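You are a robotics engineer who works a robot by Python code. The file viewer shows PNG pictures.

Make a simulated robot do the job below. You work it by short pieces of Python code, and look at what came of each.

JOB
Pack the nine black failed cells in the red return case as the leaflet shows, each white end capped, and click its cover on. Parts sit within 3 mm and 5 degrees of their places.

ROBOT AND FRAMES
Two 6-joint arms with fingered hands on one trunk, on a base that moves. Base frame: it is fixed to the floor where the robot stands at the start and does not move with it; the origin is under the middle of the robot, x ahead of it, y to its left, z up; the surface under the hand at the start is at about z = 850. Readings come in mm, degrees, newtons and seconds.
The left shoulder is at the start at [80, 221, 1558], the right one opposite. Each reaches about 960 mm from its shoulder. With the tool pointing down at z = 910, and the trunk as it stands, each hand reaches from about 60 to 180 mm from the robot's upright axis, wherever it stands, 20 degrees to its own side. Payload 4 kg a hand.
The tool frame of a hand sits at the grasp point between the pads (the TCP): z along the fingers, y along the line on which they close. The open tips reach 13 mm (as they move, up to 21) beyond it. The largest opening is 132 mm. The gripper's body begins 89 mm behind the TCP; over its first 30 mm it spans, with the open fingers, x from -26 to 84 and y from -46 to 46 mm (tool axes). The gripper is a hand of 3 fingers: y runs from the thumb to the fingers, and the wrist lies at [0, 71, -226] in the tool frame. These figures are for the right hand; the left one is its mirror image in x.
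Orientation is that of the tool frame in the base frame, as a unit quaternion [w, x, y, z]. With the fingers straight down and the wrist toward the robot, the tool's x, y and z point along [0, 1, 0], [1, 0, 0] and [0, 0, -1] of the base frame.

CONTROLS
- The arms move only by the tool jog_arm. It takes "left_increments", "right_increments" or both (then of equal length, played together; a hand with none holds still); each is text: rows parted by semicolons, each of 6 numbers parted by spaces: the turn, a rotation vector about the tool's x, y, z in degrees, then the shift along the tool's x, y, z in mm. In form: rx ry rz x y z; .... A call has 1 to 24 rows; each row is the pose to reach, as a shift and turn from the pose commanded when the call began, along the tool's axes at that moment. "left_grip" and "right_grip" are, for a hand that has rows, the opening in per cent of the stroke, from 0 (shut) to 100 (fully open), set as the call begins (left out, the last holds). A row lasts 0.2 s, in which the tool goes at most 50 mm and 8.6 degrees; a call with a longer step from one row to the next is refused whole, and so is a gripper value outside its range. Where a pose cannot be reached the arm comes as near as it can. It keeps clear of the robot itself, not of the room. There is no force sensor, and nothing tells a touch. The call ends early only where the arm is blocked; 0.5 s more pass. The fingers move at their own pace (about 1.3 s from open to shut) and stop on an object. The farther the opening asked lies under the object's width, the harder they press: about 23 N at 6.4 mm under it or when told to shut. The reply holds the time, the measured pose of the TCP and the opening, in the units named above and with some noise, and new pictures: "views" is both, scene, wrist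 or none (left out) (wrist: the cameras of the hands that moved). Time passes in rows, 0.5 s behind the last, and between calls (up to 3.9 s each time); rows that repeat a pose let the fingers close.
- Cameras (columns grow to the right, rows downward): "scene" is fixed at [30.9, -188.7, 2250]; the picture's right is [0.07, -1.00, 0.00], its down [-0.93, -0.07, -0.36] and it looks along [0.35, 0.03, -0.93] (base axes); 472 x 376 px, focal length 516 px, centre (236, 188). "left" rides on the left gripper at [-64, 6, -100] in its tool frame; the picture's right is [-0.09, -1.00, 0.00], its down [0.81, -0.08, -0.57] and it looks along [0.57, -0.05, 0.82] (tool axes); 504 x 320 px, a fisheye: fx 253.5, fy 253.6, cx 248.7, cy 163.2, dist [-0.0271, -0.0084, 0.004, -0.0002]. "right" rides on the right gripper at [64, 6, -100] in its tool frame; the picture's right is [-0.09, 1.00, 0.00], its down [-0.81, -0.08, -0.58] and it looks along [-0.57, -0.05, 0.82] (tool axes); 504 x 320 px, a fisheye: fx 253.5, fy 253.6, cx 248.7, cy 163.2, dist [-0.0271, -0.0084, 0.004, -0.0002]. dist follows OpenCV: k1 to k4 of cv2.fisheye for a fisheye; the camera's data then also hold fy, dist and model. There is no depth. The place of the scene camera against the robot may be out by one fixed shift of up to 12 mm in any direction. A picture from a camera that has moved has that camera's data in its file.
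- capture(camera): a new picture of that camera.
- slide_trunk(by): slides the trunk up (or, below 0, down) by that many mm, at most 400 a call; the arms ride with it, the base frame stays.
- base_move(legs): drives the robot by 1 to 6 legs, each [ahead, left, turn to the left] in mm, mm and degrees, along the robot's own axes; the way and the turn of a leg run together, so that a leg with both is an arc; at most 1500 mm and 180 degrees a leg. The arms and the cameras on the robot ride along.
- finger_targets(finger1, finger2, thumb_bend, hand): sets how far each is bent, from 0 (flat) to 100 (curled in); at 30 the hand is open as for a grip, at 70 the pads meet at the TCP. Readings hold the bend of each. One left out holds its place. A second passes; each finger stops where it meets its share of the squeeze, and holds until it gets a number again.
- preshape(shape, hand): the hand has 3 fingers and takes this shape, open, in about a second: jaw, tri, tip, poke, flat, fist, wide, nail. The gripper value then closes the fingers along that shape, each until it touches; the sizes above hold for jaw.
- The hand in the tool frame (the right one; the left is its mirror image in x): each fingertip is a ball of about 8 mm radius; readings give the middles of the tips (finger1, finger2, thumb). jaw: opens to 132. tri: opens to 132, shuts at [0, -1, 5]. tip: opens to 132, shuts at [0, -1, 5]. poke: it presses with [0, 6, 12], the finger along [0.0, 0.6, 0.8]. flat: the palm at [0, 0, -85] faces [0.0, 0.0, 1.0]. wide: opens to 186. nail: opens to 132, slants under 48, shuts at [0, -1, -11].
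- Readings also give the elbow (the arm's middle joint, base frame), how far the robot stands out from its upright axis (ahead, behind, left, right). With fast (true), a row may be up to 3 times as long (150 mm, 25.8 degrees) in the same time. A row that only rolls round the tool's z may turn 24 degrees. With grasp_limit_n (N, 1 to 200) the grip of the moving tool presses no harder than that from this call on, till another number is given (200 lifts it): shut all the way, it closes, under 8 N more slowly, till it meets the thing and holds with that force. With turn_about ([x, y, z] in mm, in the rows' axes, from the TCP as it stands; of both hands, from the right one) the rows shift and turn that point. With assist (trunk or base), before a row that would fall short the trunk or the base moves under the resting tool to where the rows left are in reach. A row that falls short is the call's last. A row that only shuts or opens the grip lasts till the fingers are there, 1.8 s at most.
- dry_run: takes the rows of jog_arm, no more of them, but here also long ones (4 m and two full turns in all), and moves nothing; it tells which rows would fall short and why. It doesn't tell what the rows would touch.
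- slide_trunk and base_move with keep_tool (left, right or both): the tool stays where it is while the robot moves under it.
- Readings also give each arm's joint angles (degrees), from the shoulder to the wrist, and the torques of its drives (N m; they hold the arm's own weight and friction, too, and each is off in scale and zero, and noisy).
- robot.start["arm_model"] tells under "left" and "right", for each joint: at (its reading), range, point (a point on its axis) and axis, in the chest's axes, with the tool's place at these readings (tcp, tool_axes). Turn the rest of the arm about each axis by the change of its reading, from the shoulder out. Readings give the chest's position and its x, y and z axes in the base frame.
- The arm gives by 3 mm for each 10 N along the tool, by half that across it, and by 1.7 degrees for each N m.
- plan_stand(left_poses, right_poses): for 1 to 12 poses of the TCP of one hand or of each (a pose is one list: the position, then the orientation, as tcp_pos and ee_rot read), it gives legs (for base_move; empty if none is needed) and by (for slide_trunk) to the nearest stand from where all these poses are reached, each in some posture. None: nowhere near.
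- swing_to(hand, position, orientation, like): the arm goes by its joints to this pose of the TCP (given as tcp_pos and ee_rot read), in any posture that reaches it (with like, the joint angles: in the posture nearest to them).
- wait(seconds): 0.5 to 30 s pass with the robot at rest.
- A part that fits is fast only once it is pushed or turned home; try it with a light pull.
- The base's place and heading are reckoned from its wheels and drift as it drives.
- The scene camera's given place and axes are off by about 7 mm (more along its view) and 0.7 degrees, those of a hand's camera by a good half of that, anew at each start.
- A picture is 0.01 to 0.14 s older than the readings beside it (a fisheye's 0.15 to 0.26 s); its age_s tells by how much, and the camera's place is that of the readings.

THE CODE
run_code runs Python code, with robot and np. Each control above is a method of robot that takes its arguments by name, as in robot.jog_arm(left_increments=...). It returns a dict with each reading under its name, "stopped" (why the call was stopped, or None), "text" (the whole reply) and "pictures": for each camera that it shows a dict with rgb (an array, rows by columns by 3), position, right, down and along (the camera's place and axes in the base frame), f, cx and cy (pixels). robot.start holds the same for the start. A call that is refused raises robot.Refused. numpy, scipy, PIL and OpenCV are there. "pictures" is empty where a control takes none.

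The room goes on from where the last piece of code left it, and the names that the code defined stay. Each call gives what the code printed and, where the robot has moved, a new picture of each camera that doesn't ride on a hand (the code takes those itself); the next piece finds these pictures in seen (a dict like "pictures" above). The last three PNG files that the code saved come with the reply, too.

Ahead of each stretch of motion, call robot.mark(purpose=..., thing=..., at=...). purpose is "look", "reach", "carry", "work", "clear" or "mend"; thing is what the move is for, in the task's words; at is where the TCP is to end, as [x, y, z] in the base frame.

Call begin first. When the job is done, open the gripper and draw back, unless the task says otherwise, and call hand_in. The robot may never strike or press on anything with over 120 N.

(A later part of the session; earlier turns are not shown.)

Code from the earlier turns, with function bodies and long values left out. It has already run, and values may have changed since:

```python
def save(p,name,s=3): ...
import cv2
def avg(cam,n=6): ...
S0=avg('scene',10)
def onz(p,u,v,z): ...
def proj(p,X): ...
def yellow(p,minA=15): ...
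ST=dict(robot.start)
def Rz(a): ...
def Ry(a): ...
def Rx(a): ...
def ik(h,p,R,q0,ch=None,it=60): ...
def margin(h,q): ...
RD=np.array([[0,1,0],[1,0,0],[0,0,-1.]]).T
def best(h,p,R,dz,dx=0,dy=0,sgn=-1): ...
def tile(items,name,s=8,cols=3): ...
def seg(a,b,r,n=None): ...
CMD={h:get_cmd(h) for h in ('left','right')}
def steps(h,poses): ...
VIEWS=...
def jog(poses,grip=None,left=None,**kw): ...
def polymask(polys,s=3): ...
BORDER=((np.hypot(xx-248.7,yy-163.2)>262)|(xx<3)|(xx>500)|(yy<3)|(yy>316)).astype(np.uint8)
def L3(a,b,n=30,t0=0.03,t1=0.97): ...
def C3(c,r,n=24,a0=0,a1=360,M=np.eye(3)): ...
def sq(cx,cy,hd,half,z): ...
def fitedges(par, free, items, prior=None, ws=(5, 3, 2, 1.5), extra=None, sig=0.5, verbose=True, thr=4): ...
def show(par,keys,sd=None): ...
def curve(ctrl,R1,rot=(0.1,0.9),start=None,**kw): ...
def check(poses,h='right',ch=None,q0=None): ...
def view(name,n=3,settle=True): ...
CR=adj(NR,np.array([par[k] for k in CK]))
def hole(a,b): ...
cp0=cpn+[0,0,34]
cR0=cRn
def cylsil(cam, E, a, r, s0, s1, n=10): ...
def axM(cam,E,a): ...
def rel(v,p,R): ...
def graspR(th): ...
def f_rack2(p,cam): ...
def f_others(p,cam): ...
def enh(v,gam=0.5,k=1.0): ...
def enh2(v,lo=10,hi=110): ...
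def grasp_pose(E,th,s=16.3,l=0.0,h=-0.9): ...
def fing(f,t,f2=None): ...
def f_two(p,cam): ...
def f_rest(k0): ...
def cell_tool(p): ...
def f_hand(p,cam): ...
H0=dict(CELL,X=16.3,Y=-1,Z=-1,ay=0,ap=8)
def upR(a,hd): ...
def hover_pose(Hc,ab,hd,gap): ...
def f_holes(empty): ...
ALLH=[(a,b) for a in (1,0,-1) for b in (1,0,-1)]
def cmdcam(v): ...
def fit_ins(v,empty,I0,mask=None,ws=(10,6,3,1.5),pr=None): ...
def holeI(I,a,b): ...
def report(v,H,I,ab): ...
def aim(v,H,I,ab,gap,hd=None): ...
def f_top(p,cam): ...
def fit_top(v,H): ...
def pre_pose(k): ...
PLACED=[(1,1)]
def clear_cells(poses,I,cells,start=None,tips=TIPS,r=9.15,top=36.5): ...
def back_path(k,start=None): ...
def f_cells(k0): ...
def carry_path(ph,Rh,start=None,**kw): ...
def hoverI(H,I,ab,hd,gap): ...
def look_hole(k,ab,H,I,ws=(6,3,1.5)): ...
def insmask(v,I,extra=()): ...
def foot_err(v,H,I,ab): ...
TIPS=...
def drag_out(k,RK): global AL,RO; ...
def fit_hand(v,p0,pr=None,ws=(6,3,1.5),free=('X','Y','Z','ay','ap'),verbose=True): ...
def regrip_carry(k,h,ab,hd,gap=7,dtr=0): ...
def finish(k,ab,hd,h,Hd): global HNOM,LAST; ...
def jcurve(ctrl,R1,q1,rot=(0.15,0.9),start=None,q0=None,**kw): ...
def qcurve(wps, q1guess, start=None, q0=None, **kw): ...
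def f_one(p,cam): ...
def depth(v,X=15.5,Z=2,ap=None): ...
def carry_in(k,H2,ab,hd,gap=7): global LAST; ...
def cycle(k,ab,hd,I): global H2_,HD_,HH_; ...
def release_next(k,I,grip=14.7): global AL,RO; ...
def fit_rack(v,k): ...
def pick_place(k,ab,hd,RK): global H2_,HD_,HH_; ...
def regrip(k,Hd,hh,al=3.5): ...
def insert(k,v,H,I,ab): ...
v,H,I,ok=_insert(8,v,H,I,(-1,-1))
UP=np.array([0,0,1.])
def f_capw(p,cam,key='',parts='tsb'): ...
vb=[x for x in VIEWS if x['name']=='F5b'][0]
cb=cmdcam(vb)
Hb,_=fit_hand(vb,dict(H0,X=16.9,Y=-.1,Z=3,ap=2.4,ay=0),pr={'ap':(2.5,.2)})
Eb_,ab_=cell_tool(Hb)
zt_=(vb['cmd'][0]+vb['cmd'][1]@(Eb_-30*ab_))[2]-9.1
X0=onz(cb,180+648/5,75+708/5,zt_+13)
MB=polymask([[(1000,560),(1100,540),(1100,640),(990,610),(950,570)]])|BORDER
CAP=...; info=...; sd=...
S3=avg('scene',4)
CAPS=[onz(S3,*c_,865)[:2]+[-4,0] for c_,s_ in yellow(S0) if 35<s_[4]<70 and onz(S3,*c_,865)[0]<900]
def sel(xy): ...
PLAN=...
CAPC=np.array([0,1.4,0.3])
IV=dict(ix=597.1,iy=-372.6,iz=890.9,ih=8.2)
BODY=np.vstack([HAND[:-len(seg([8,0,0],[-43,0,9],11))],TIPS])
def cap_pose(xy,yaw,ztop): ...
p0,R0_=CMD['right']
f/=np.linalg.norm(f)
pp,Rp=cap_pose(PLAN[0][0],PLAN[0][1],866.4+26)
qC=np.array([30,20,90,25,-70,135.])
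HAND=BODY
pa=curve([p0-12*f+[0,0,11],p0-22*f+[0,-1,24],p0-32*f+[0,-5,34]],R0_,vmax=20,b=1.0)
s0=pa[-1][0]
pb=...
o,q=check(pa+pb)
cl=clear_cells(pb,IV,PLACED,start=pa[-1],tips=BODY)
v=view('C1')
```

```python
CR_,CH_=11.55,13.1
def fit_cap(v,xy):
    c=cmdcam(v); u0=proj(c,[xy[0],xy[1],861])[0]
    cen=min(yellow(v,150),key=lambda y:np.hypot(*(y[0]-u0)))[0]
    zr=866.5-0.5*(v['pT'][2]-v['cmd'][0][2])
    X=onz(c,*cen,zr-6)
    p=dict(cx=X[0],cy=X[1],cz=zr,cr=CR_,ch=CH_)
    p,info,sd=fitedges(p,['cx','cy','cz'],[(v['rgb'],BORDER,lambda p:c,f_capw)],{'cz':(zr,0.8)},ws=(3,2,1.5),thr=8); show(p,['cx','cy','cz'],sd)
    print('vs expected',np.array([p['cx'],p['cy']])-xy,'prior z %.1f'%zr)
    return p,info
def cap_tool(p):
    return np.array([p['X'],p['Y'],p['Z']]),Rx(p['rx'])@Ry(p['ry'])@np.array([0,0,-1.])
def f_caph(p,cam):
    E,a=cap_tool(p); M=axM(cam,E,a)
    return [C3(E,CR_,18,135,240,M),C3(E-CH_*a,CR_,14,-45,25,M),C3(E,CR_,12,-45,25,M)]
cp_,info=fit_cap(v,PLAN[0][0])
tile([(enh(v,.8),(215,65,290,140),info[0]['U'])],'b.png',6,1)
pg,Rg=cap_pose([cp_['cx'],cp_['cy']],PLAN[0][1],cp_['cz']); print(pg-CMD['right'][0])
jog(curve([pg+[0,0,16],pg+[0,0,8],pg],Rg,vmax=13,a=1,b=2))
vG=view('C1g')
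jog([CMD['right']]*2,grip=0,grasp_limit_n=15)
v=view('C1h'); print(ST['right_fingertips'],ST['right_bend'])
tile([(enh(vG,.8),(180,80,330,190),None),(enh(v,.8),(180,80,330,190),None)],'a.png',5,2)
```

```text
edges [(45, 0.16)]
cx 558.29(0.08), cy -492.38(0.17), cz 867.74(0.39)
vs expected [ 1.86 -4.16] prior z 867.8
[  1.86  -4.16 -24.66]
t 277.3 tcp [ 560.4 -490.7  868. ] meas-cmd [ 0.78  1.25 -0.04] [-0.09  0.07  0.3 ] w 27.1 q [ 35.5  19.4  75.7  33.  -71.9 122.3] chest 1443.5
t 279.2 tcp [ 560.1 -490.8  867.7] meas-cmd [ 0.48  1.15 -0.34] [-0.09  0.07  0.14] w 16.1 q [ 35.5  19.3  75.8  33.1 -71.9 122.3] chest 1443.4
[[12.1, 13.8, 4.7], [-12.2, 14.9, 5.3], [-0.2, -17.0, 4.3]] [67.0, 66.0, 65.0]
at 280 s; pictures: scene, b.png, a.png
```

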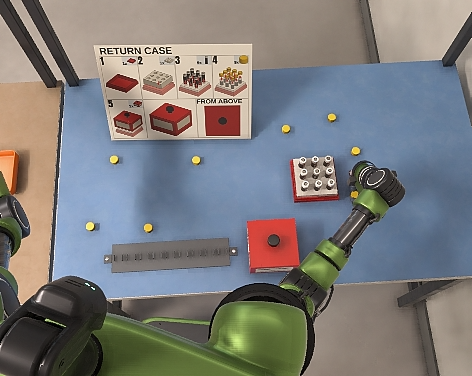

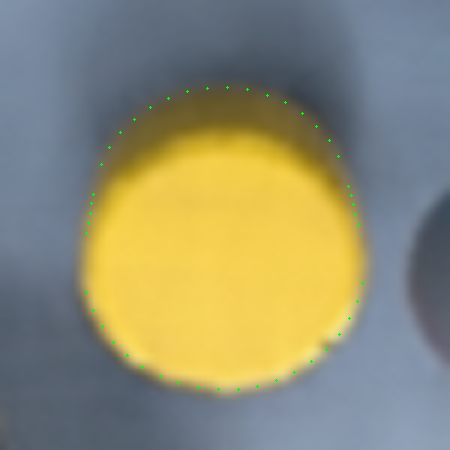

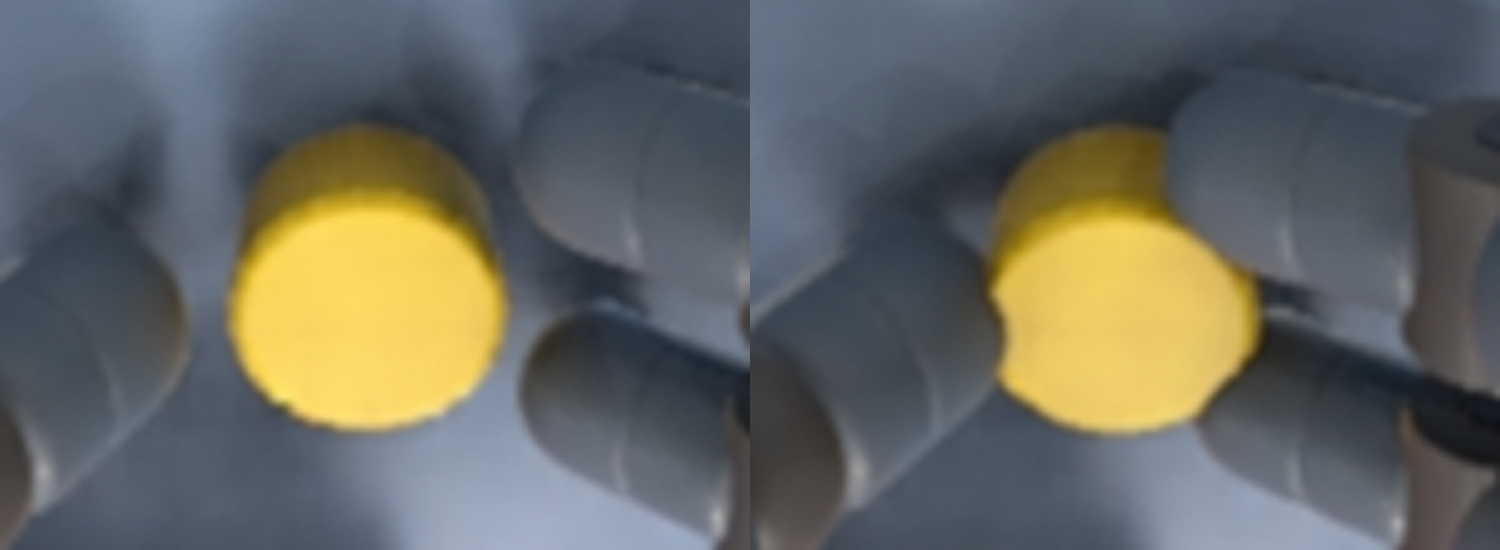

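```python
def f_capfull(p,cam):
    E,a=cap_tool(p); M=axM(cam,E,a)
    return [C3(E,CR_,20,95,265,M),C3(E-CH_*a,CR_,16,-70,70,M)]+cylsil(cam,E,a,CR_,-2,-CH_+2,5)
K0=dict(X=0,Y=1.4,Z=0.3,rx=0,ry=0)
KG,info,sd=fitedges(K0,['X','Y','Z'],[(vG['rgb'],BORDER,lambda p:CR,f_capfull)],{},ws=(5,3,1.5),thr=8); show(KG,['X','Y','Z'],sd)
MF1=np.zeros((320,504),np.uint8)
cv2.fillPoly(MF1,[np.array([(261,85),(262,114),(280,134),(330,140),(330,85)]),np.array([(283,139),(266,162),(300,190),(330,190),(330,139)]),np.array([(226,128),(234,145),(233,158),(200,190),(200,120)])],1)
def f_caph(p,cam):
    E,a=cap_tool(p); M=axM(cam,E,a)
    return [C3(E,CR_,30,90,270,M),C3(E-CH_*a,CR_,24,-75,75,M)]+cylsil(cam,E,a,CR_,-2,-CH_+2,4)
def fit_caph(v,K,free=('X','Y','Z'),pr=None,ws=(3,2,1.5)):
    p,info,sd=fitedges(K,list(free),[(v['rgb'],MF1,lambda p:CR,f_caph)],pr or {},ws=ws,thr=8); show(p,free,sd); return p,info
KH,info=fit_caph(v,KG)
tile([(enh(v,.8),(210,90,300,180),info[0]['U'][info[0]['ok']])],'b.png',6,1)
```

```text
edges [(40, 0.18)]
X -0.05(0.18), Y 0.83(0.07), Z 0.19(0.31)
edges [(30, 0.1)]
X 0.51(0.24), Y 1.10(0.13), Z -1.07(0.41)
at 280 s; pictures: b.png
```

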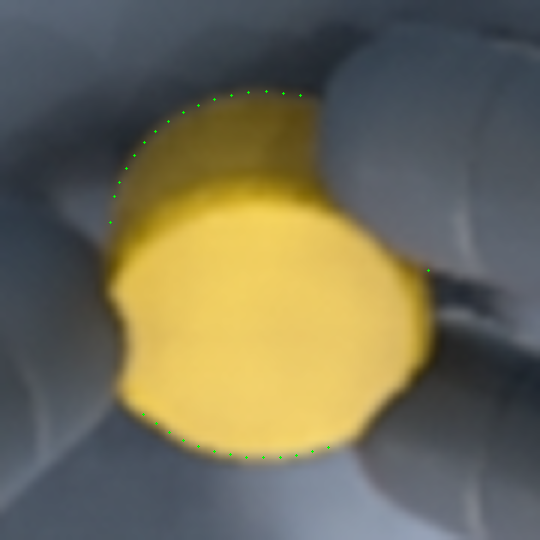

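```python
CAPPED=[]; CT=36.5; YAWP=-162
HELDC=np.vstack([BODY,[[0,1.4,5,12],[7,1.4,10,5],[-7,1.4,10,5],[0,8.4,10,5],[0,-5.6,10,5]]])
def clear_all(poses,start=None,tips=None):
    tips=BODY if tips is None else tips
    a=clear_cells(poses,IV,[h for h in ALLH if h not in CAPPED],start=start,tips=tips,top=CT) if len(CAPPED)<9 else np.full(len(poses),99.)
    if CAPPED: a=np.minimum(a,clear_cells(poses,IV,CAPPED,start=start,tips=tips,r=11.5,top=CT+CAPTOP))
    return a
CAPTOP=2.5
def cell_top(I,ab): return holeI(I,*ab)+[0,0,CT]
def caphover(K,T,gap,yaw=None):
    R=Rz(YAWP if yaw is None else yaw)@RD; E,a=cap_tool(K)
    return T+[0,0,gap]-R@(E-CH_*a),R
KH,info=fit_caph(v,KG,pr={'X':(-0.1,.25),'Z':(KG['Z'],.5)})
ph,Rh=caphover(KH,cell_top(IV,(-1,-1)),7); p0,_=CMD['right']
path=curve([p0+[0,0,50],p0+[0,0,105],ph+[0,-10,22],ph+[0,0,12],ph],Rh,vmax=36)
print(check(path)[0][:,3:].min(0),clear_all(path,tips=HELDC))
assert clear_all(path,tips=HELDC).min()>2.5
robot.mark(purpose='carry',thing='yellow cap 1',at=list(map(float,ph-[0,0,17])))
jog(path)
v=view('C1v'); print(ST['right_fingertips']); save(v,'a.png',3)
```

```text
edges [(30, 0.17)]
X 0.07(0.16), Y 0.96(0.11), Z -0.33(0.26)
[ 32.45   0.   118.89 259.93  14.01] [46.87 46.49 46.7  32.45 18.09  8.84  2.77]
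t 281.7 tcp [ 570.  -412.1  945.8] meas-cmd [ 2.43  0.8  -1.37] [-0.05  0.32  0.23] w 15.5 q [ 27.   15.4  94.6  27.5 -80.6 137.5] chest 1443.5
[[12.1, 13.8, 4.7], [-12.2, 14.9, 5.3], [0.0, -14.9, 3.1]]
at 282 s; pictures: scene, a.png
```

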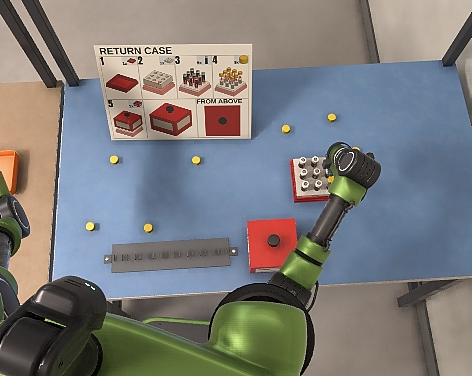

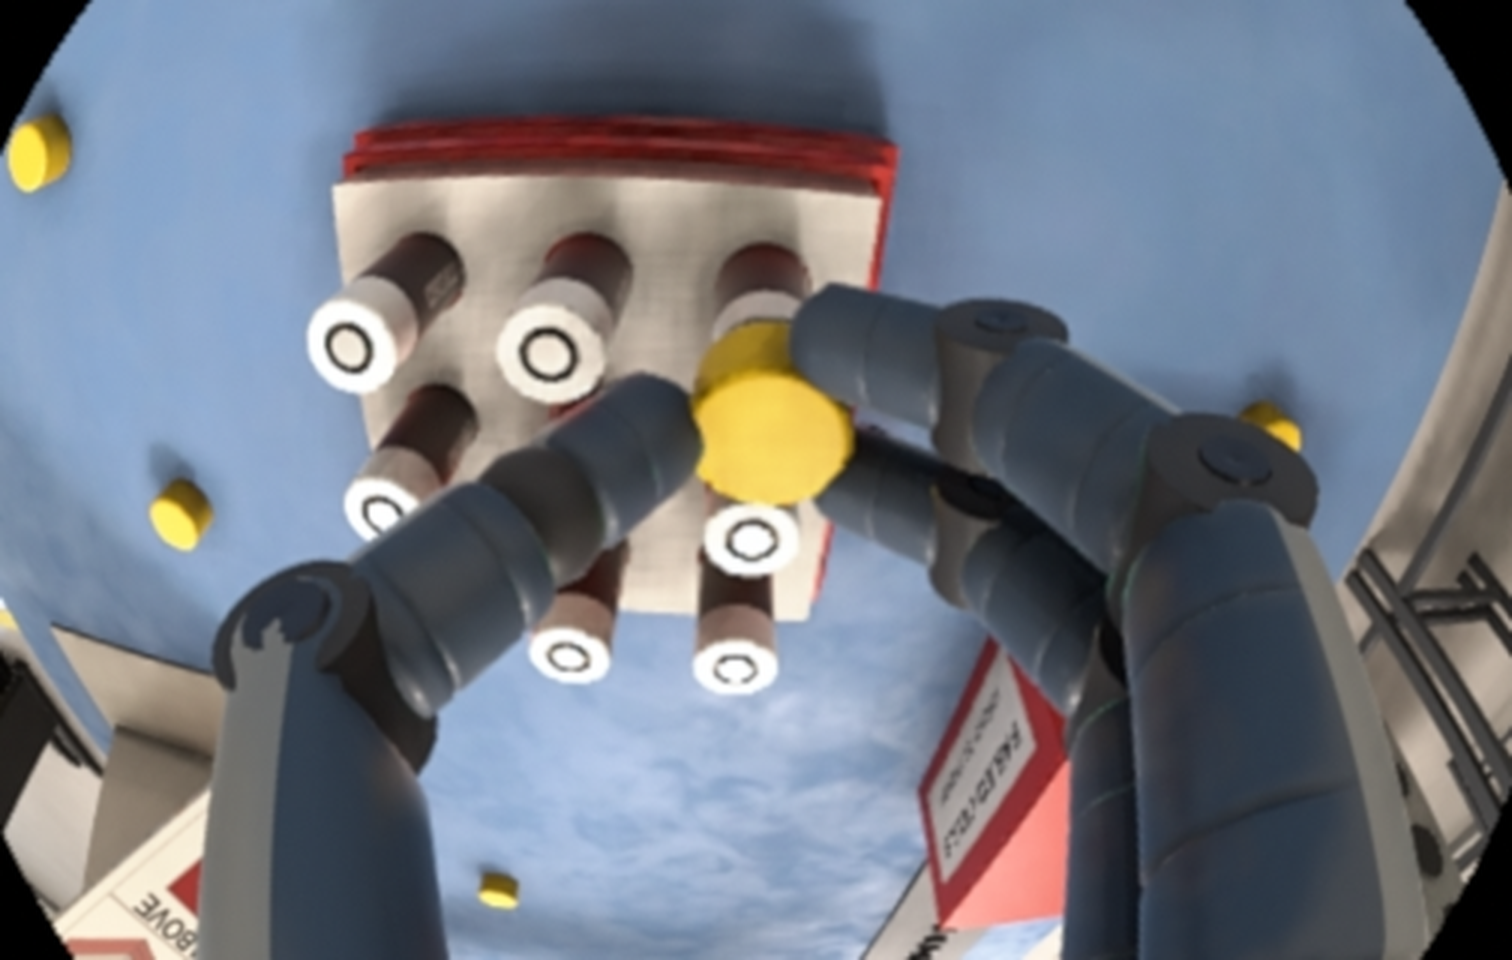

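```python
import inspect
save(v,'a.png',3)
```

```text
at 282 s; pictures: a.png
```

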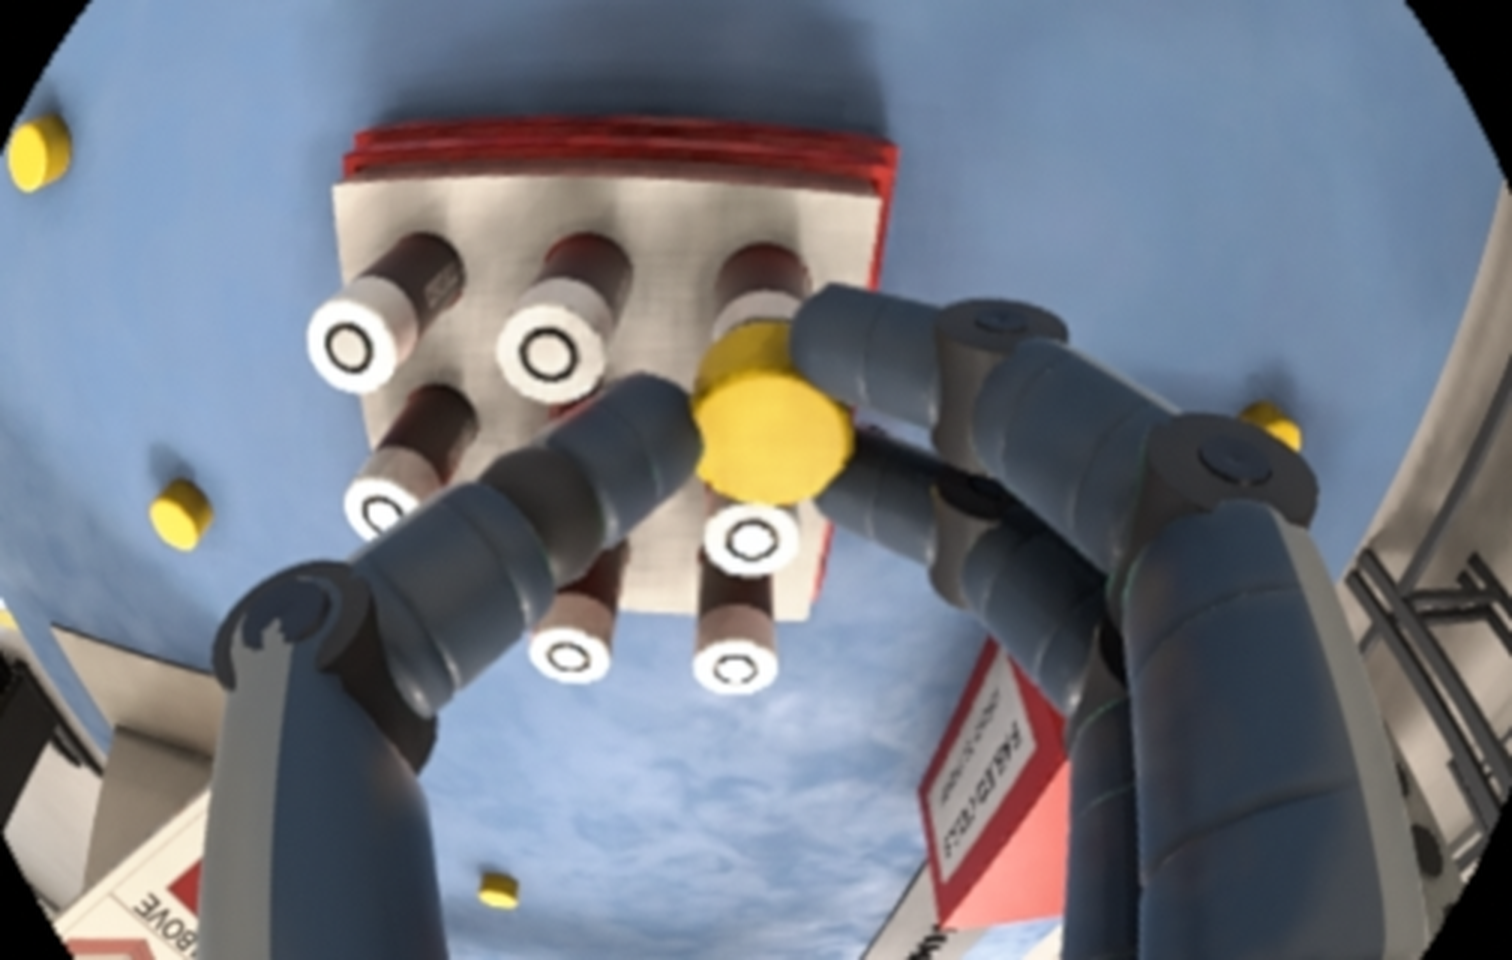

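```python
print(CT,CAPTOP,HELDC,BODY,ALLH)
c=cmdcam(v)
print(v['pT']-v['cmd'][0],v['tips'],v['w'])
pts=[]
for ab in ALLH:
    T=cell_top(IV,ab); pts.append(proj(c,C3(T,9.3,24)[0]))
E,a=cap_tool(KH)
tile([(v,(90,30,320,240),[np.vstack(pts),proj(CR,np.vstack([f[0] for f in f_capfull(KH,CR)]))])],'a.png',6,1)
```

```text
36.5 2.5 [[  12.     17.      3.      9.  ]
 [  12.     25.     -6.      9.  ]
 [  12.     33.    -15.      9.  ]
 [ -12.     17.      3.      9.  ]
 [ -12.     25.     -6.      9.  ]
 [ -12.     33.    -15.      9.  ]
 [  12.     33.    -15.     10.  ]
 [  12.     36.67  -25.33   10.  ]
 [  12.     40.33  -35.67   10.  ]
 [  12.     44.    -46.     10.  ]
 [ -12.     33.    -15.     10.  ]
 [ -12.     36.67  -25.33   10.  ]
 [ -12.     40.33  -35.67   10.  ]
 [ -12.     44.    -46.     10.  ]
 [  12.     44.    -46.     11.  ]
 [  12.     42.4   -56.8    11.  ]
 [  12.     40.8   -67.6    11.  ]
 [  12.     39.2   -78.4    11.  ]
 [  12.     37.6   -89.2    11.  ]
 [  12.     36.   -100.     11.  ]
 [ -12.     44.    -46.     11.  ]
 [ -12.     42.4   -56.8    11.  ]
 [ -12.     40.8   -67.6    11.  ]
 [ -12.     39.2   -78.4    11.  ]
 [ -12.     37.6   -89.2    11.  ]
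 [ -12.     36.   -100.     11.  ]
 [   0.    -17.      3.      9.  ]
 [   0.    -24.     -6.5     9.  ]
 [   0.    -31.    -16.      9.  ]
 [   0.    -31.    -16.     11.  ]
 [   0.    -36.67  -25.67   11.  ]
 [   0.    -42.33  -35.33   11.  ]
 [   0.    -48.    -45.     11.  ]
 [   0.    -48.    -45.     13.  ]
 [   0.    -45.6   -56.     13.  ]
 [   0.    -43.2   -67.     13.  ]
 [   0.    -40.8   -78.     13.  ]
 [   0.    -38.4   -89.     13.  ]
 [   0.    -36.   -100.     13.  ]
 [   0.    -20.   -112.     30.  ]
 [   0.    -10.   -112.     30.  ]
 [   0.      0.   -112.     30.  ]
 [   0.     10.   -112.     30.  ]
 [   0.     20.   -112.     30.  ]
 [   0.      0.   -141.     36.  ]
 [   0.      6.45 -148.73   36.  ]
 [   0.     12.91 -156.45   36.  ]
 [   0.     19.36 -164.18   36.  ]
 [   0.     25.82 -171.91   36.  ]
 [   0.     32.27 -179.64   36.  ]
 [   0.     38.73 -187.36   36.  ]
 [   0.     45.18 -195.09   36.  ]
 [   0.     51.64 -202.82   36.  ]
 [   0.     58.09 -210.55   36.  ]
 [   0.     64.55 -218.27   36.  ]
 [   0.     71.   -226.     36.  ]
 [  66.      6.   -102.     24.  ]
 [  54.      6.   -105.33   24.  ]
 [  42.      6.   -108.67   24.  ]
 [  30.      6.   -112.     24.  ]
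 [   0.     71.   -226.     57.  ]
 [  12.     18.4     3.      8.  ]
 [  12.     22.3    -1.5     8.  ]
 [  12.     26.2    -6.      8.  ]
 [  12.     30.1   -10.5     8.  ]
 [  12.     34.    -15.      8.  ]
 [ -12.     18.4     3.      8.  ]
 [ -12.     22.3    -1.5     8.  ]
 [ -12.     26.2    -6.      8.  ]
 [ -12.     30.1   -10.5     8.  ]
 [ -12.     34.    -15.      8.  ]
 [   0.    -19.4     3.      8.  ]
 [   0.    -22.42   -1.75    8.  ]
 [   0.    -25.45   -6.5     8.  ]
 [   0.    -28.48  -11.25    8.  ]
 [   0.    -31.5   -16.      8.  ]
 [   0.    -31.5   -16.     10.  ]
 [   0.    -37.    -25.67   10.  ]
 [   0.    -42.5   -35.33   10.  ]
 [   0.    -48.    -45.     10.  ]
 [  12.     34.    -15.      9.5 ]
 [  12.     37.33  -25.33    9.5 ]
 [  12.     40.67  -35.67    9.5 ]
 [  12.     44.    -46.      9.5 ]
 [ -12.     34.    -15.      9.5 ]
 [ -12.     37.33  -25.33    9.5 ]
 [ -12.     40.67  -35.67    9.5 ]
 [ -12.     44.    -46.      9.5 ]
 [   0.      1.4     5.     12.  ]
 [   7.      1.4    10.      5.  ]
 [  -7.      1.4    10.      5.  ]
 [   0.      8.4    10.      5.  ]
 [   0.     -5.6    10.      5.  ]] [[  12.     17.      3.      9.  ]
 [  12.     25.     -6.      9.  ]
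 [  12.     33.    -15.      9.  ]
 [ -12.     17.      3.      9.  ]
 [ -12.     25.     -6.      9.  ]
 [ -12.     33.    -15.      9.  ]
 [  12.     33.    -15.     10.  ]
 [  12.     36.67  -25.33   10.  ]
 [  12.     40.33  -35.67   10.  ]
 [  12.     44.    -46.     10.  ]
 [ -12.     33.    -15.     10.  ]
 [ -12.     36.67  -25.33   10.  ]
 [ -12.     40.33  -35.67   10.  ]
 [ -12.     44.    -46.     10.  ]
 [  12.     44.    -46.     11.  ]
 [  12.     42.4   -56.8    11.  ]
 [  12.     40.8   -67.6    11.  ]
 [  12.     39.2   -78.4    11.  ]
 [  12.     37.6   -89.2    11.  ]
 [  12.     36.   -100.     11.  ]
 [ -12.     44.    -46.     11.  ]
 [ -12.     42.4   -56.8    11.  ]
 [ -12.     40.8   -67.6    11.  ]
 [ -12.     39.2   -78.4    11.  ]
 [ -12.     37.6   -89.2    11.  ]
 [ -12.     36.   -100.     11.  ]
 [   0.    -17.      3.      9.  ]
 [   0.    -24.     -6.5     9.  ]
 [   0.    -31.    -16.      9.  ]
 [   0.    -31.    -16.     11.  ]
 [   0.    -36.67  -25.67   11.  ]
 [   0.    -42.33  -35.33   11.  ]
 [   0.    -48.    -45.     11.  ]
 [   0.    -48.    -45.     13.  ]
 [   0.    -45.6   -56.     13.  ]
 [   0.    -43.2   -67.     13.  ]
 [   0.    -40.8   -78.     13.  ]
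 [   0.    -38.4   -89.     13.  ]
 [   0.    -36.   -100.     13.  ]
 [   0.    -20.   -112.     30.  ]
 [   0.    -10.   -112.     30.  ]
 [   0.      0.   -112.     30.  ]
 [   0.     10.   -112.     30.  ]
 [   0.     20.   -112.     30.  ]
 [   0.      0.   -141.     36.  ]
 [   0.      6.45 -148.73   36.  ]
 [   0.     12.91 -156.45   36.  ]
 [   0.     19.36 -164.18   36.  ]
 [   0.     25.82 -171.91   36.  ]
 [   0.     32.27 -179.64   36.  ]
 [   0.     38.73 -187.36   36.  ]
 [   0.     45.18 -195.09   36.  ]
 [   0.     51.64 -202.82   36.  ]
 [   0.     58.09 -210.55   36.  ]
 [   0.     64.55 -218.27   36.  ]
 [   0.     71.   -226.     36.  ]
 [  66.      6.   -102.     24.  ]
 [  54.      6.   -105.33   24.  ]
 [  42.      6.   -108.67   24.  ]
 [  30.      6.   -112.     24.  ]
 [   0.     71.   -226.     57.  ]
 [  12.     18.4     3.      8.  ]
 [  12.     22.3    -1.5     8.  ]
 [  12.     26.2    -6.      8.  ]
 [  12.     30.1   -10.5     8.  ]
 [  12.     34.    -15.      8.  ]
 [ -12.     18.4     3.      8.  ]
 [ -12.     22.3    -1.5     8.  ]
 [ -12.     26.2    -6.      8.  ]
 [ -12.     30.1   -10.5     8.  ]
 [ -12.     34.    -15.      8.  ]
 [   0.    -19.4     3.      8.  ]
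 [   0.    -22.42   -1.75    8.  ]
 [   0.    -25.45   -6.5     8.  ]
 [   0.    -28.48  -11.25    8.  ]
 [   0.    -31.5   -16.      8.  ]
 [   0.    -31.5   -16.     10.  ]
 [   0.    -37.    -25.67   10.  ]
 [   0.    -42.5   -35.33   10.  ]
 [   0.    -48.    -45.     10.  ]
 [  12.     34.    -15.      9.5 ]
 [  12.     37.33  -25.33    9.5 ]
 [  12.     40.67  -35.67    9.5 ]
 [  12.     44.    -46.      9.5 ]
 [ -12.     34.    -15.      9.5 ]
 [ -12.     37.33  -25.33    9.5 ]
 [ -12.     40.67  -35.67    9.5 ]
 [ -12.     44.    -46.      9.5 ]] [(1, 1), (1, 0), (1, -1), (0, 1), (0, 0), (0, -1), (-1, 1), (-1, 0), (-1, -1)]
[ 2.23  0.7  -1.57] [[ 12.1  13.8   4.7]
 [-12.2  14.9   5.3]
 [  0.  -14.9   3.1]] 15.5
at 282 s; pictures: a.png
```

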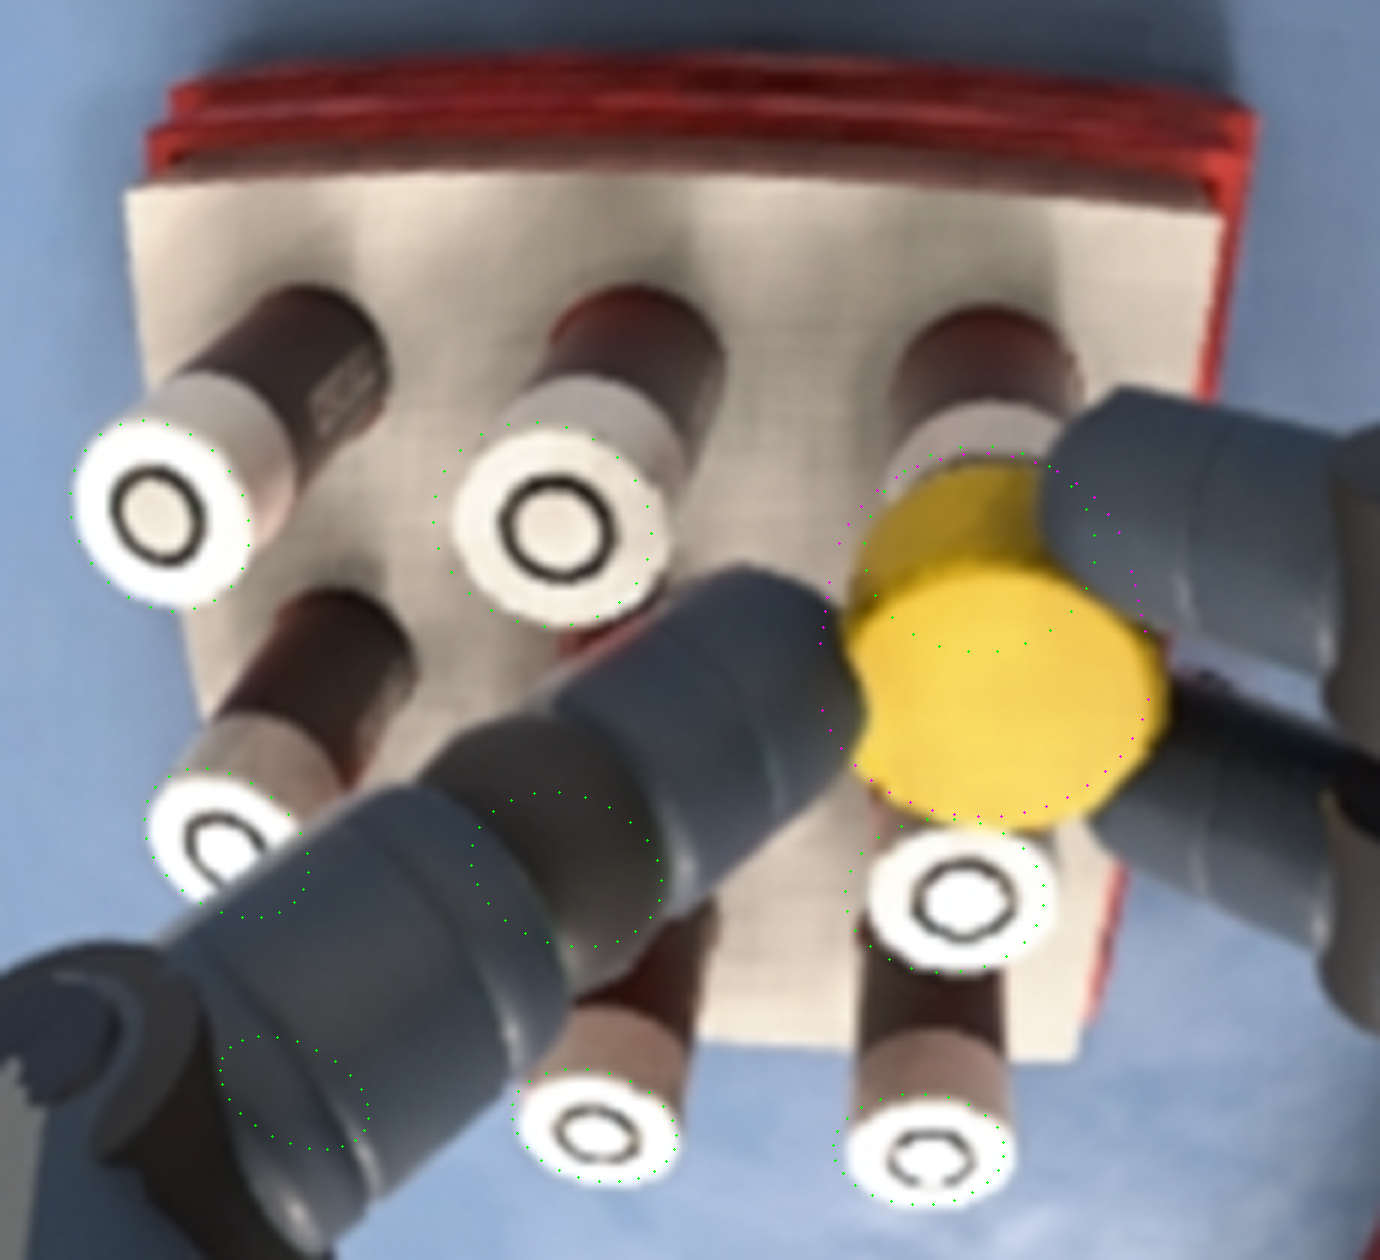

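```python
def handmask(v,dil=1):
    # dark bluish-grey hand parts, from fixed polygons (x3 picture coordinates) for a held cap
    P=[[(200,960),(205,640),(290,555),(355,555),(470,470),(545,430),(610,375),(655,365),(705,395),(708,460),(620,530),(560,595),(440,720),(440,960)],
       [(785,320),(830,275),(960,295),(1080,300),(1330,470),(1400,960),(1060,960),(1060,720),(930,610),(810,510),(855,460),(860,410),(790,370)]]
    m=polymask(P)
    return np.maximum(m,BORDER)
MH=handmask(v)
def f_ins2(p,cam):
    c=sq(p['ix'],p['iy'],p['ih'],56.97,p['iz']); F=[L3(c[0],c[1]),L3(c[1],c[2]),L3(c[2],c[3]),L3(c[3],c[0])]
    return F
# mask also the cells' tops where they hide the insert's edges
def cellmask(c,I,caps=(),skip=()):
    m=np.zeros((320,504),np.uint8)
    for ab in ALLH:
        if ab in skip: continue
        r=12.5 if ab in caps else 10.5
        P=np.vstack([proj(c,C3(holeI(I,*ab)+[0,0,z],r,24)[0]) for z in (2,CT+(3 if ab in caps else 0))])
        cv2.fillConvexPoly(m,cv2.convexHull(np.round(P).astype(np.int32)),1)
    return m
I,info,sd=fitedges(IV,['ix','iy','iz','ih'],[(v['rgb'],np.maximum(MH,cellmask(c,IV)),lambda p:c,f_ins2)],{},ws=(5,3,1.5),thr=12); show(I,['ix','iy','iz','ih'],sd)
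ptsI=info[0]['U'][info[0]['ok']]
vis=[(1,-1),(0,-1),(-1,0),(-1,1),(0,1)]
tops={}
P=[]
for ab in vis:
    T=cell_top(I,ab); p=dict(x=T[0],y=T[1],z=T[2],r=9.3)
    f=lambda p,cam:[C3([p['x'],p['y'],p['z']],p['r'],40)]
    p,inf,sd=fitedges(p,['x','y','r'],[(v['rgb'],MH,lambda p:c,f)],{},ws=(4,3,1.5),thr=8,verbose=False)
    print(ab,np.array([p['x'],p['y']])-T[:2],'r %.2f'%p['r']); P.append(inf[0]['U'])
K,inf,sd=fitedges(KH,['X','Y','Z'],[(v['rgb'],MH,lambda p:CR,f_capfull)],{},ws=(5,3,1.5),thr=8); show(K,['X','Y','Z'],sd)
K2,inf2,sd=fitedges(K,['X','Y','Z','rx','ry'],[(v['rgb'],MH,lambda p:CR,f_capfull)],{},ws=(2,1.5),thr=8); show(K2,['X','Y','Z','rx','ry'],sd)
tile([(v,(90,30,320,240),[np.vstack(P),inf[0]['U'],ptsI,inf2[0]['U']])],'a.png',6,1)
```

```text
edges [(60, 0.11)]
ix 596.01(0.08), iy -373.74(0.08), iz 892.32(0.19), ih 8.04(0.08)
(1, -1) [0.13 0.19] r 9.00
(0, -1) [-0.62  0.53] r 8.82
(-1, 0) [-0.39 -0.08] r 8.76
(-1, 1) [-0.15  0.15] r 9.13
(0, 1) [0.28 0.39] r 9.04
edges [(28, 0.33)]
X -0.91(0.31), Y 1.95(0.11), Z -0.78(0.46)
edges [(26, 0.18)]
X 2.60(0.87), Y 0.93(0.51), Z -5.56(1.17), rx -11.49(4.59), ry -1.38(7.17)
at 282 s; pictures: a.png
```

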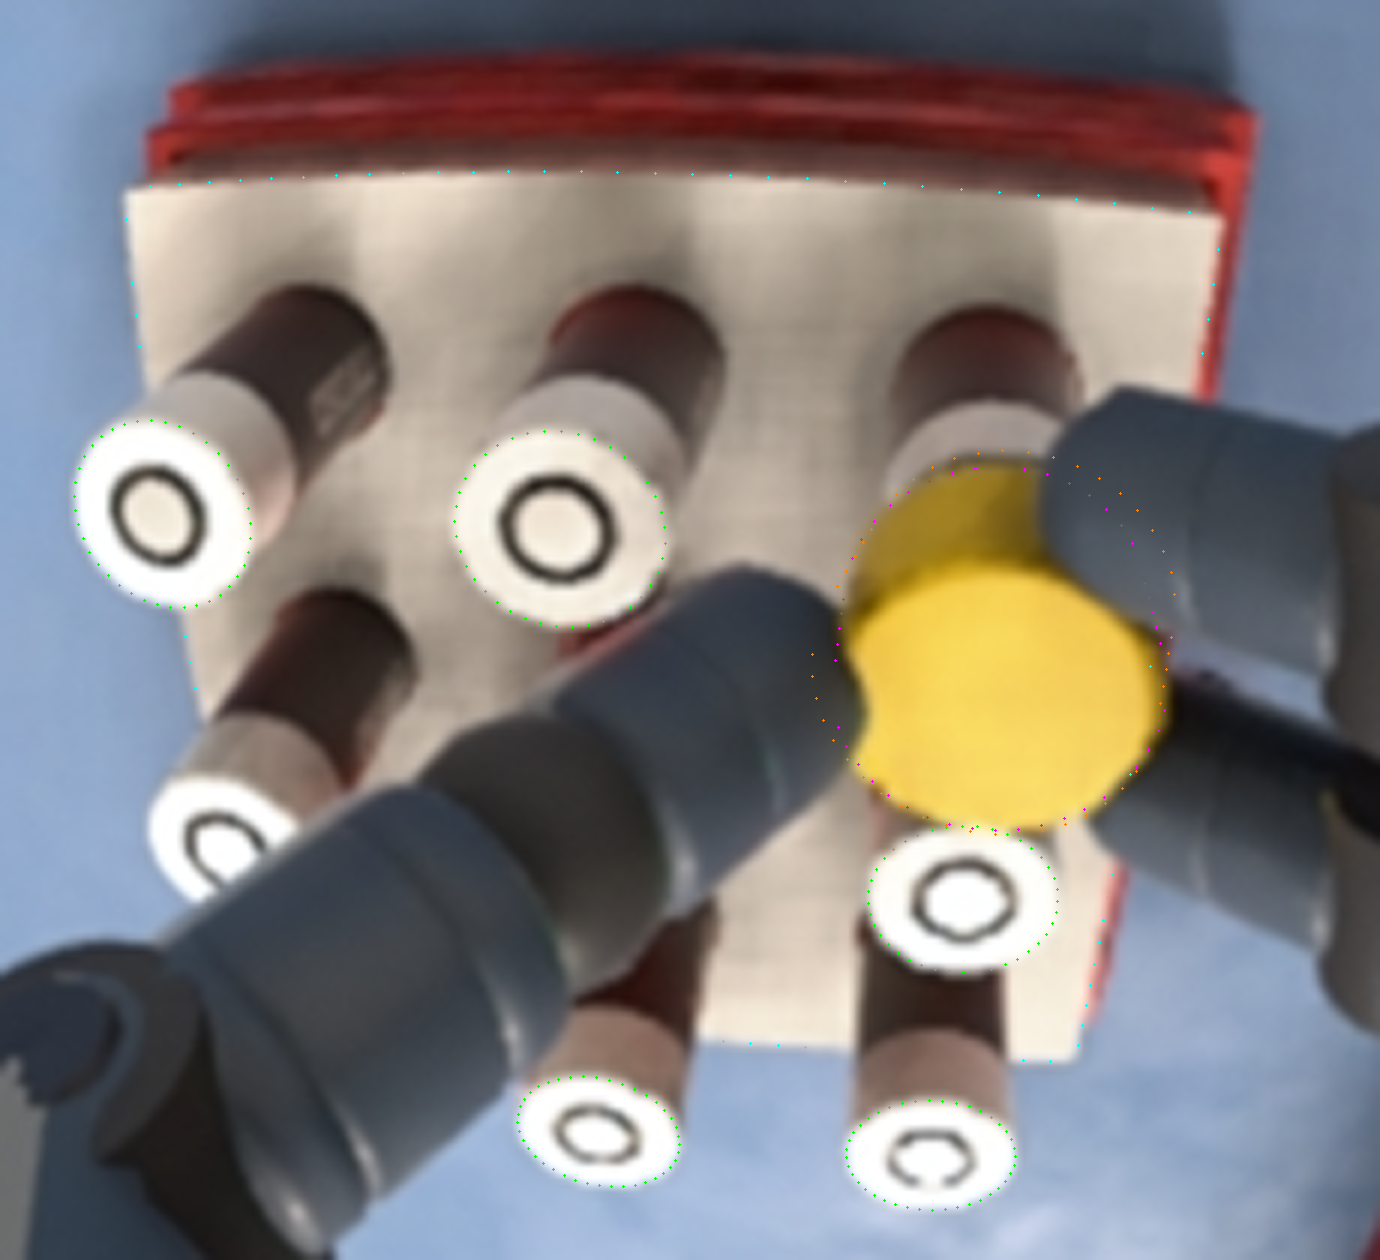

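```python
print([(w['name'],w['w'],w['tips'].round(1).tolist()) for w in VIEWS[-4:]])
def f_cap3(p,cam):
    E,a=cap_tool(p); M=axM(cam,E,a); r=p.get('r',CR_)
    return [C3(E,r,24,95,265,M),C3(E,r,20,-70,70,M),C3(E-CH_*a,r,20,-75,75,M)]+cylsil(cam,E,a,r,-2,-CH_+2,6)
items=[]
for w in VIEWS[-2:]:
    K3,inf,sd=fitedges(K if w is v else KH,['X','Y','Z'],[(w['rgb'],MH,lambda p:CR,f_cap3)],{},ws=(2,1.5),thr=6); show(K3,['X','Y','Z'],sd)
    K4,inf4,sd=fitedges(K3,['X','Y','Z','rx','ry'],[(w['rgb'],MH,lambda p:CR,f_cap3)],{},ws=(2,1.5),thr=6); show(K4,['X','Y','Z','rx','ry'],sd)
    items.append((w,(220,90,300,180),[inf[0]['U'],inf4[0]['U']]))
tile(items,'a.png',9,2)
```

```text
[('C1', 27.1, [[12.4, 21.9, 6.3], [-11.9, 21.5, 6.6], [0.2, -23.1, 4.2]]), ('C1g', 27.1, [[12.4, 21.9, 6.3], [-11.9, 21.5, 6.6], [0.2, -23.1, 4.2]]), ('C1h', 16.1, [[12.1, 13.8, 4.7], [-12.2, 14.9, 5.3], [-0.2, -17.0, 4.3]]), ('C1v', 15.5, [[12.1, 13.8, 4.7], [-12.2, 14.9, 5.3], [0.0, -14.9, 3.1]])]
edges [(37, 0.15)]
X 0.20(0.21), Y 0.91(0.09), Z -0.54(0.35)
edges [(40, 0.1)]
X -0.26(0.20), Y 0.64(0.12), Z -0.72(0.39), rx -2.48(1.10), ry 3.96(0.72)
edges [(38, 0.3)]
X -0.89(0.23), Y 1.97(0.09), Z -0.77(0.37)
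edges [(39, 0.3)]
X -0.53(0.26), Y 1.71(0.15), Z -1.29(0.47), rx -2.63(1.15), ry -0.37(0.80)
at 282 s; pictures: a.png
```

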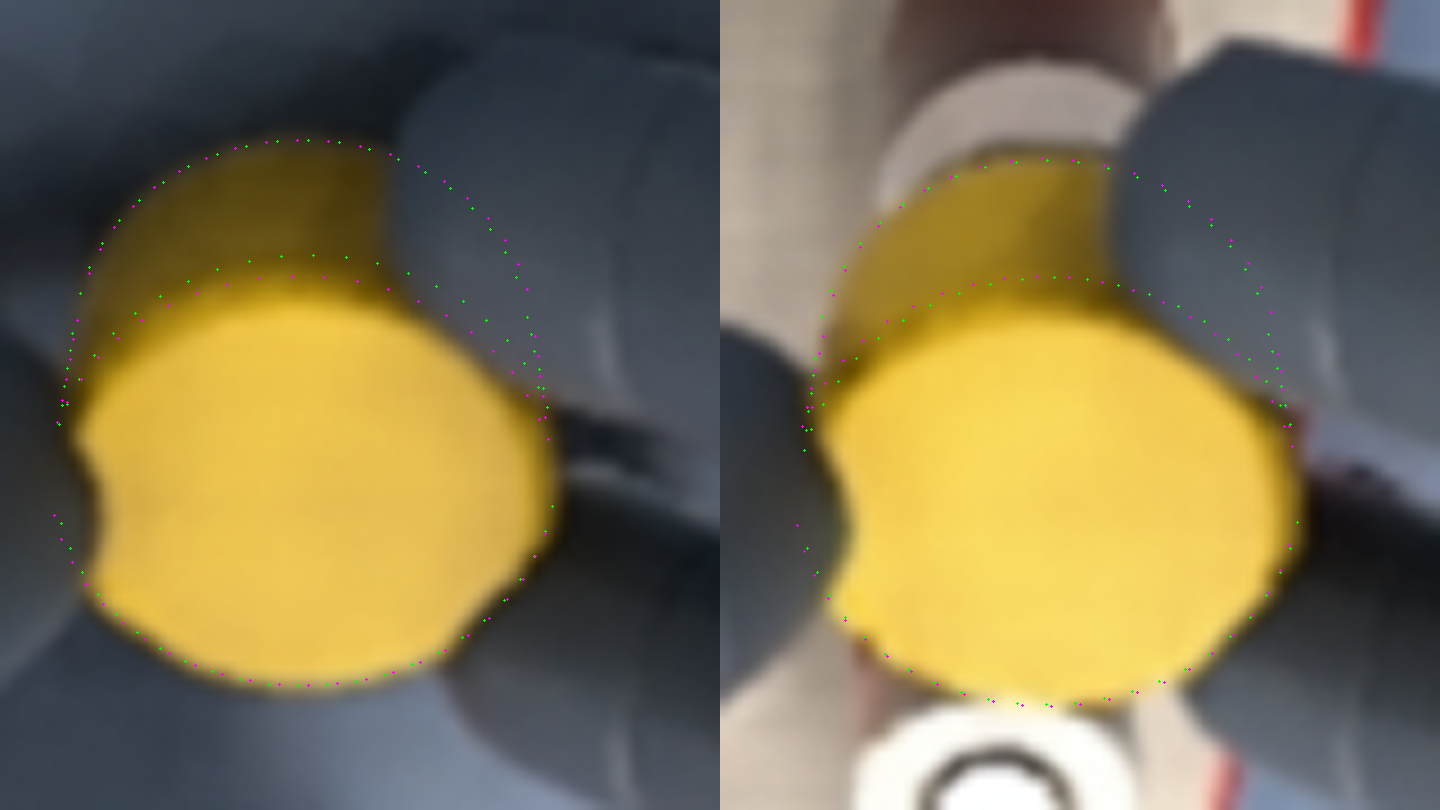

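```python
def f_cellv(p,cam,k='',parts='tbs'):
    E=np.array([p['x'+k],p['y'+k],p['z']]); M=axM(cam,E,UP); F=[]
    if 't' in parts: F.append(C3(E,p['rt'],36))
    if 'b' in parts: F.append(C3(E-[0,0,p['lb']],p['rw'],24,-72,72,M))
    if 's' in parts: F+=cylsil(cam,E,UP,p['rw'],-3,-p['lb']+1.5,4)
    return F
p=dict(z=I['iz']+CT,rt=9.0,rw=9.2,lb=10.27)
vis=[(1,-1),(0,-1),(-1,1),(0,1),(-1,0)]
for i,ab in enumerate(vis):
    T=cell_top(I,ab); p['x%d'%i],p['y%d'%i]=T[:2]
f=lambda p,cam:sum([f_cellv(p,cam,str(i),'tb' if i<4 else 't') for i in range(5)],[])
fr=['z','rt','rw','lb']+[a+str(i) for i in range(5) for a in 'xy']
pr={a+str(i):(p[a+str(i)],0.5) for i in range(5) for a in 'xy'}
pp,inf,sd=fitedges(p,fr,[(v['rgb'],MH,lambda p:c,f)],pr,ws=(3,2,1.5),thr=8); show(pp,['z','rt','rw','lb'],sd); print('CT',pp['z']-I['iz'])
for i,ab in enumerate(vis): print(ab,np.array([pp['x%d'%i],pp['y%d'%i]])-cell_top(I,ab)[:2])
def capmask(K,grow=1.0):
    E,a=cap_tool(K); m=np.zeros((320,504),np.uint8)
    P=np.vstack([proj(CR,C3(E-s*a,CR_+grow,24)[0]) for s in (0,CH_)])
    cv2.fillConvexPoly(m,cv2.convexHull(np.round(P).astype(np.int32)),1); return m
T=cell_top(I,(-1,-1)); q=dict(pp,x=T[0],y=T[1])
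q,inf2,sd=fitedges(q,['x','y'],[(v['rgb'],np.maximum(MH,capmask(K,0.5)),lambda p:c,lambda p,cam:f_cellv(p,cam,'','bs'))],{},ws=(3,2,1.5),thr=8); show(q,['x','y'],sd); print(np.array([q['x'],q['y']])-T[:2])
tile([(v,(90,30,320,240),[inf[0]['U'][inf[0]['ok']],inf2[0]['U'][inf2[0]['ok']]])],'a.png',6,1)
E,a=cap_tool(K); pB=CMD['right'][0]+CMD['right'][1]@(E-CH_*a); print('cap bottom centre',pB,'cell top',q['x'],q['y'],q['z'])
```

```text
edges [(267, 0.2)]
z 929.06(0.25), rt 8.92(0.04), rw 9.13(0.12), lb 10.62(0.21)
CT 36.73882569554121
(1, -1) [0.09 0.04]
(0, -1) [-0.68  0.26]
(-1, 1) [-0.09 -0.12]
(0, 1) [0.25 0.13]
(-1, 0) [-0.34 -0.27]
edges [(20, 0.05)]
x 565.65(0.10), y -413.99(0.08)
[0.17 0.33]
cap bottom centre [ 565.43 -412.64  934.85] cell top 565.648408134472 -413.99035408978466 929.0590861827476
at 282 s; pictures: a.png
```

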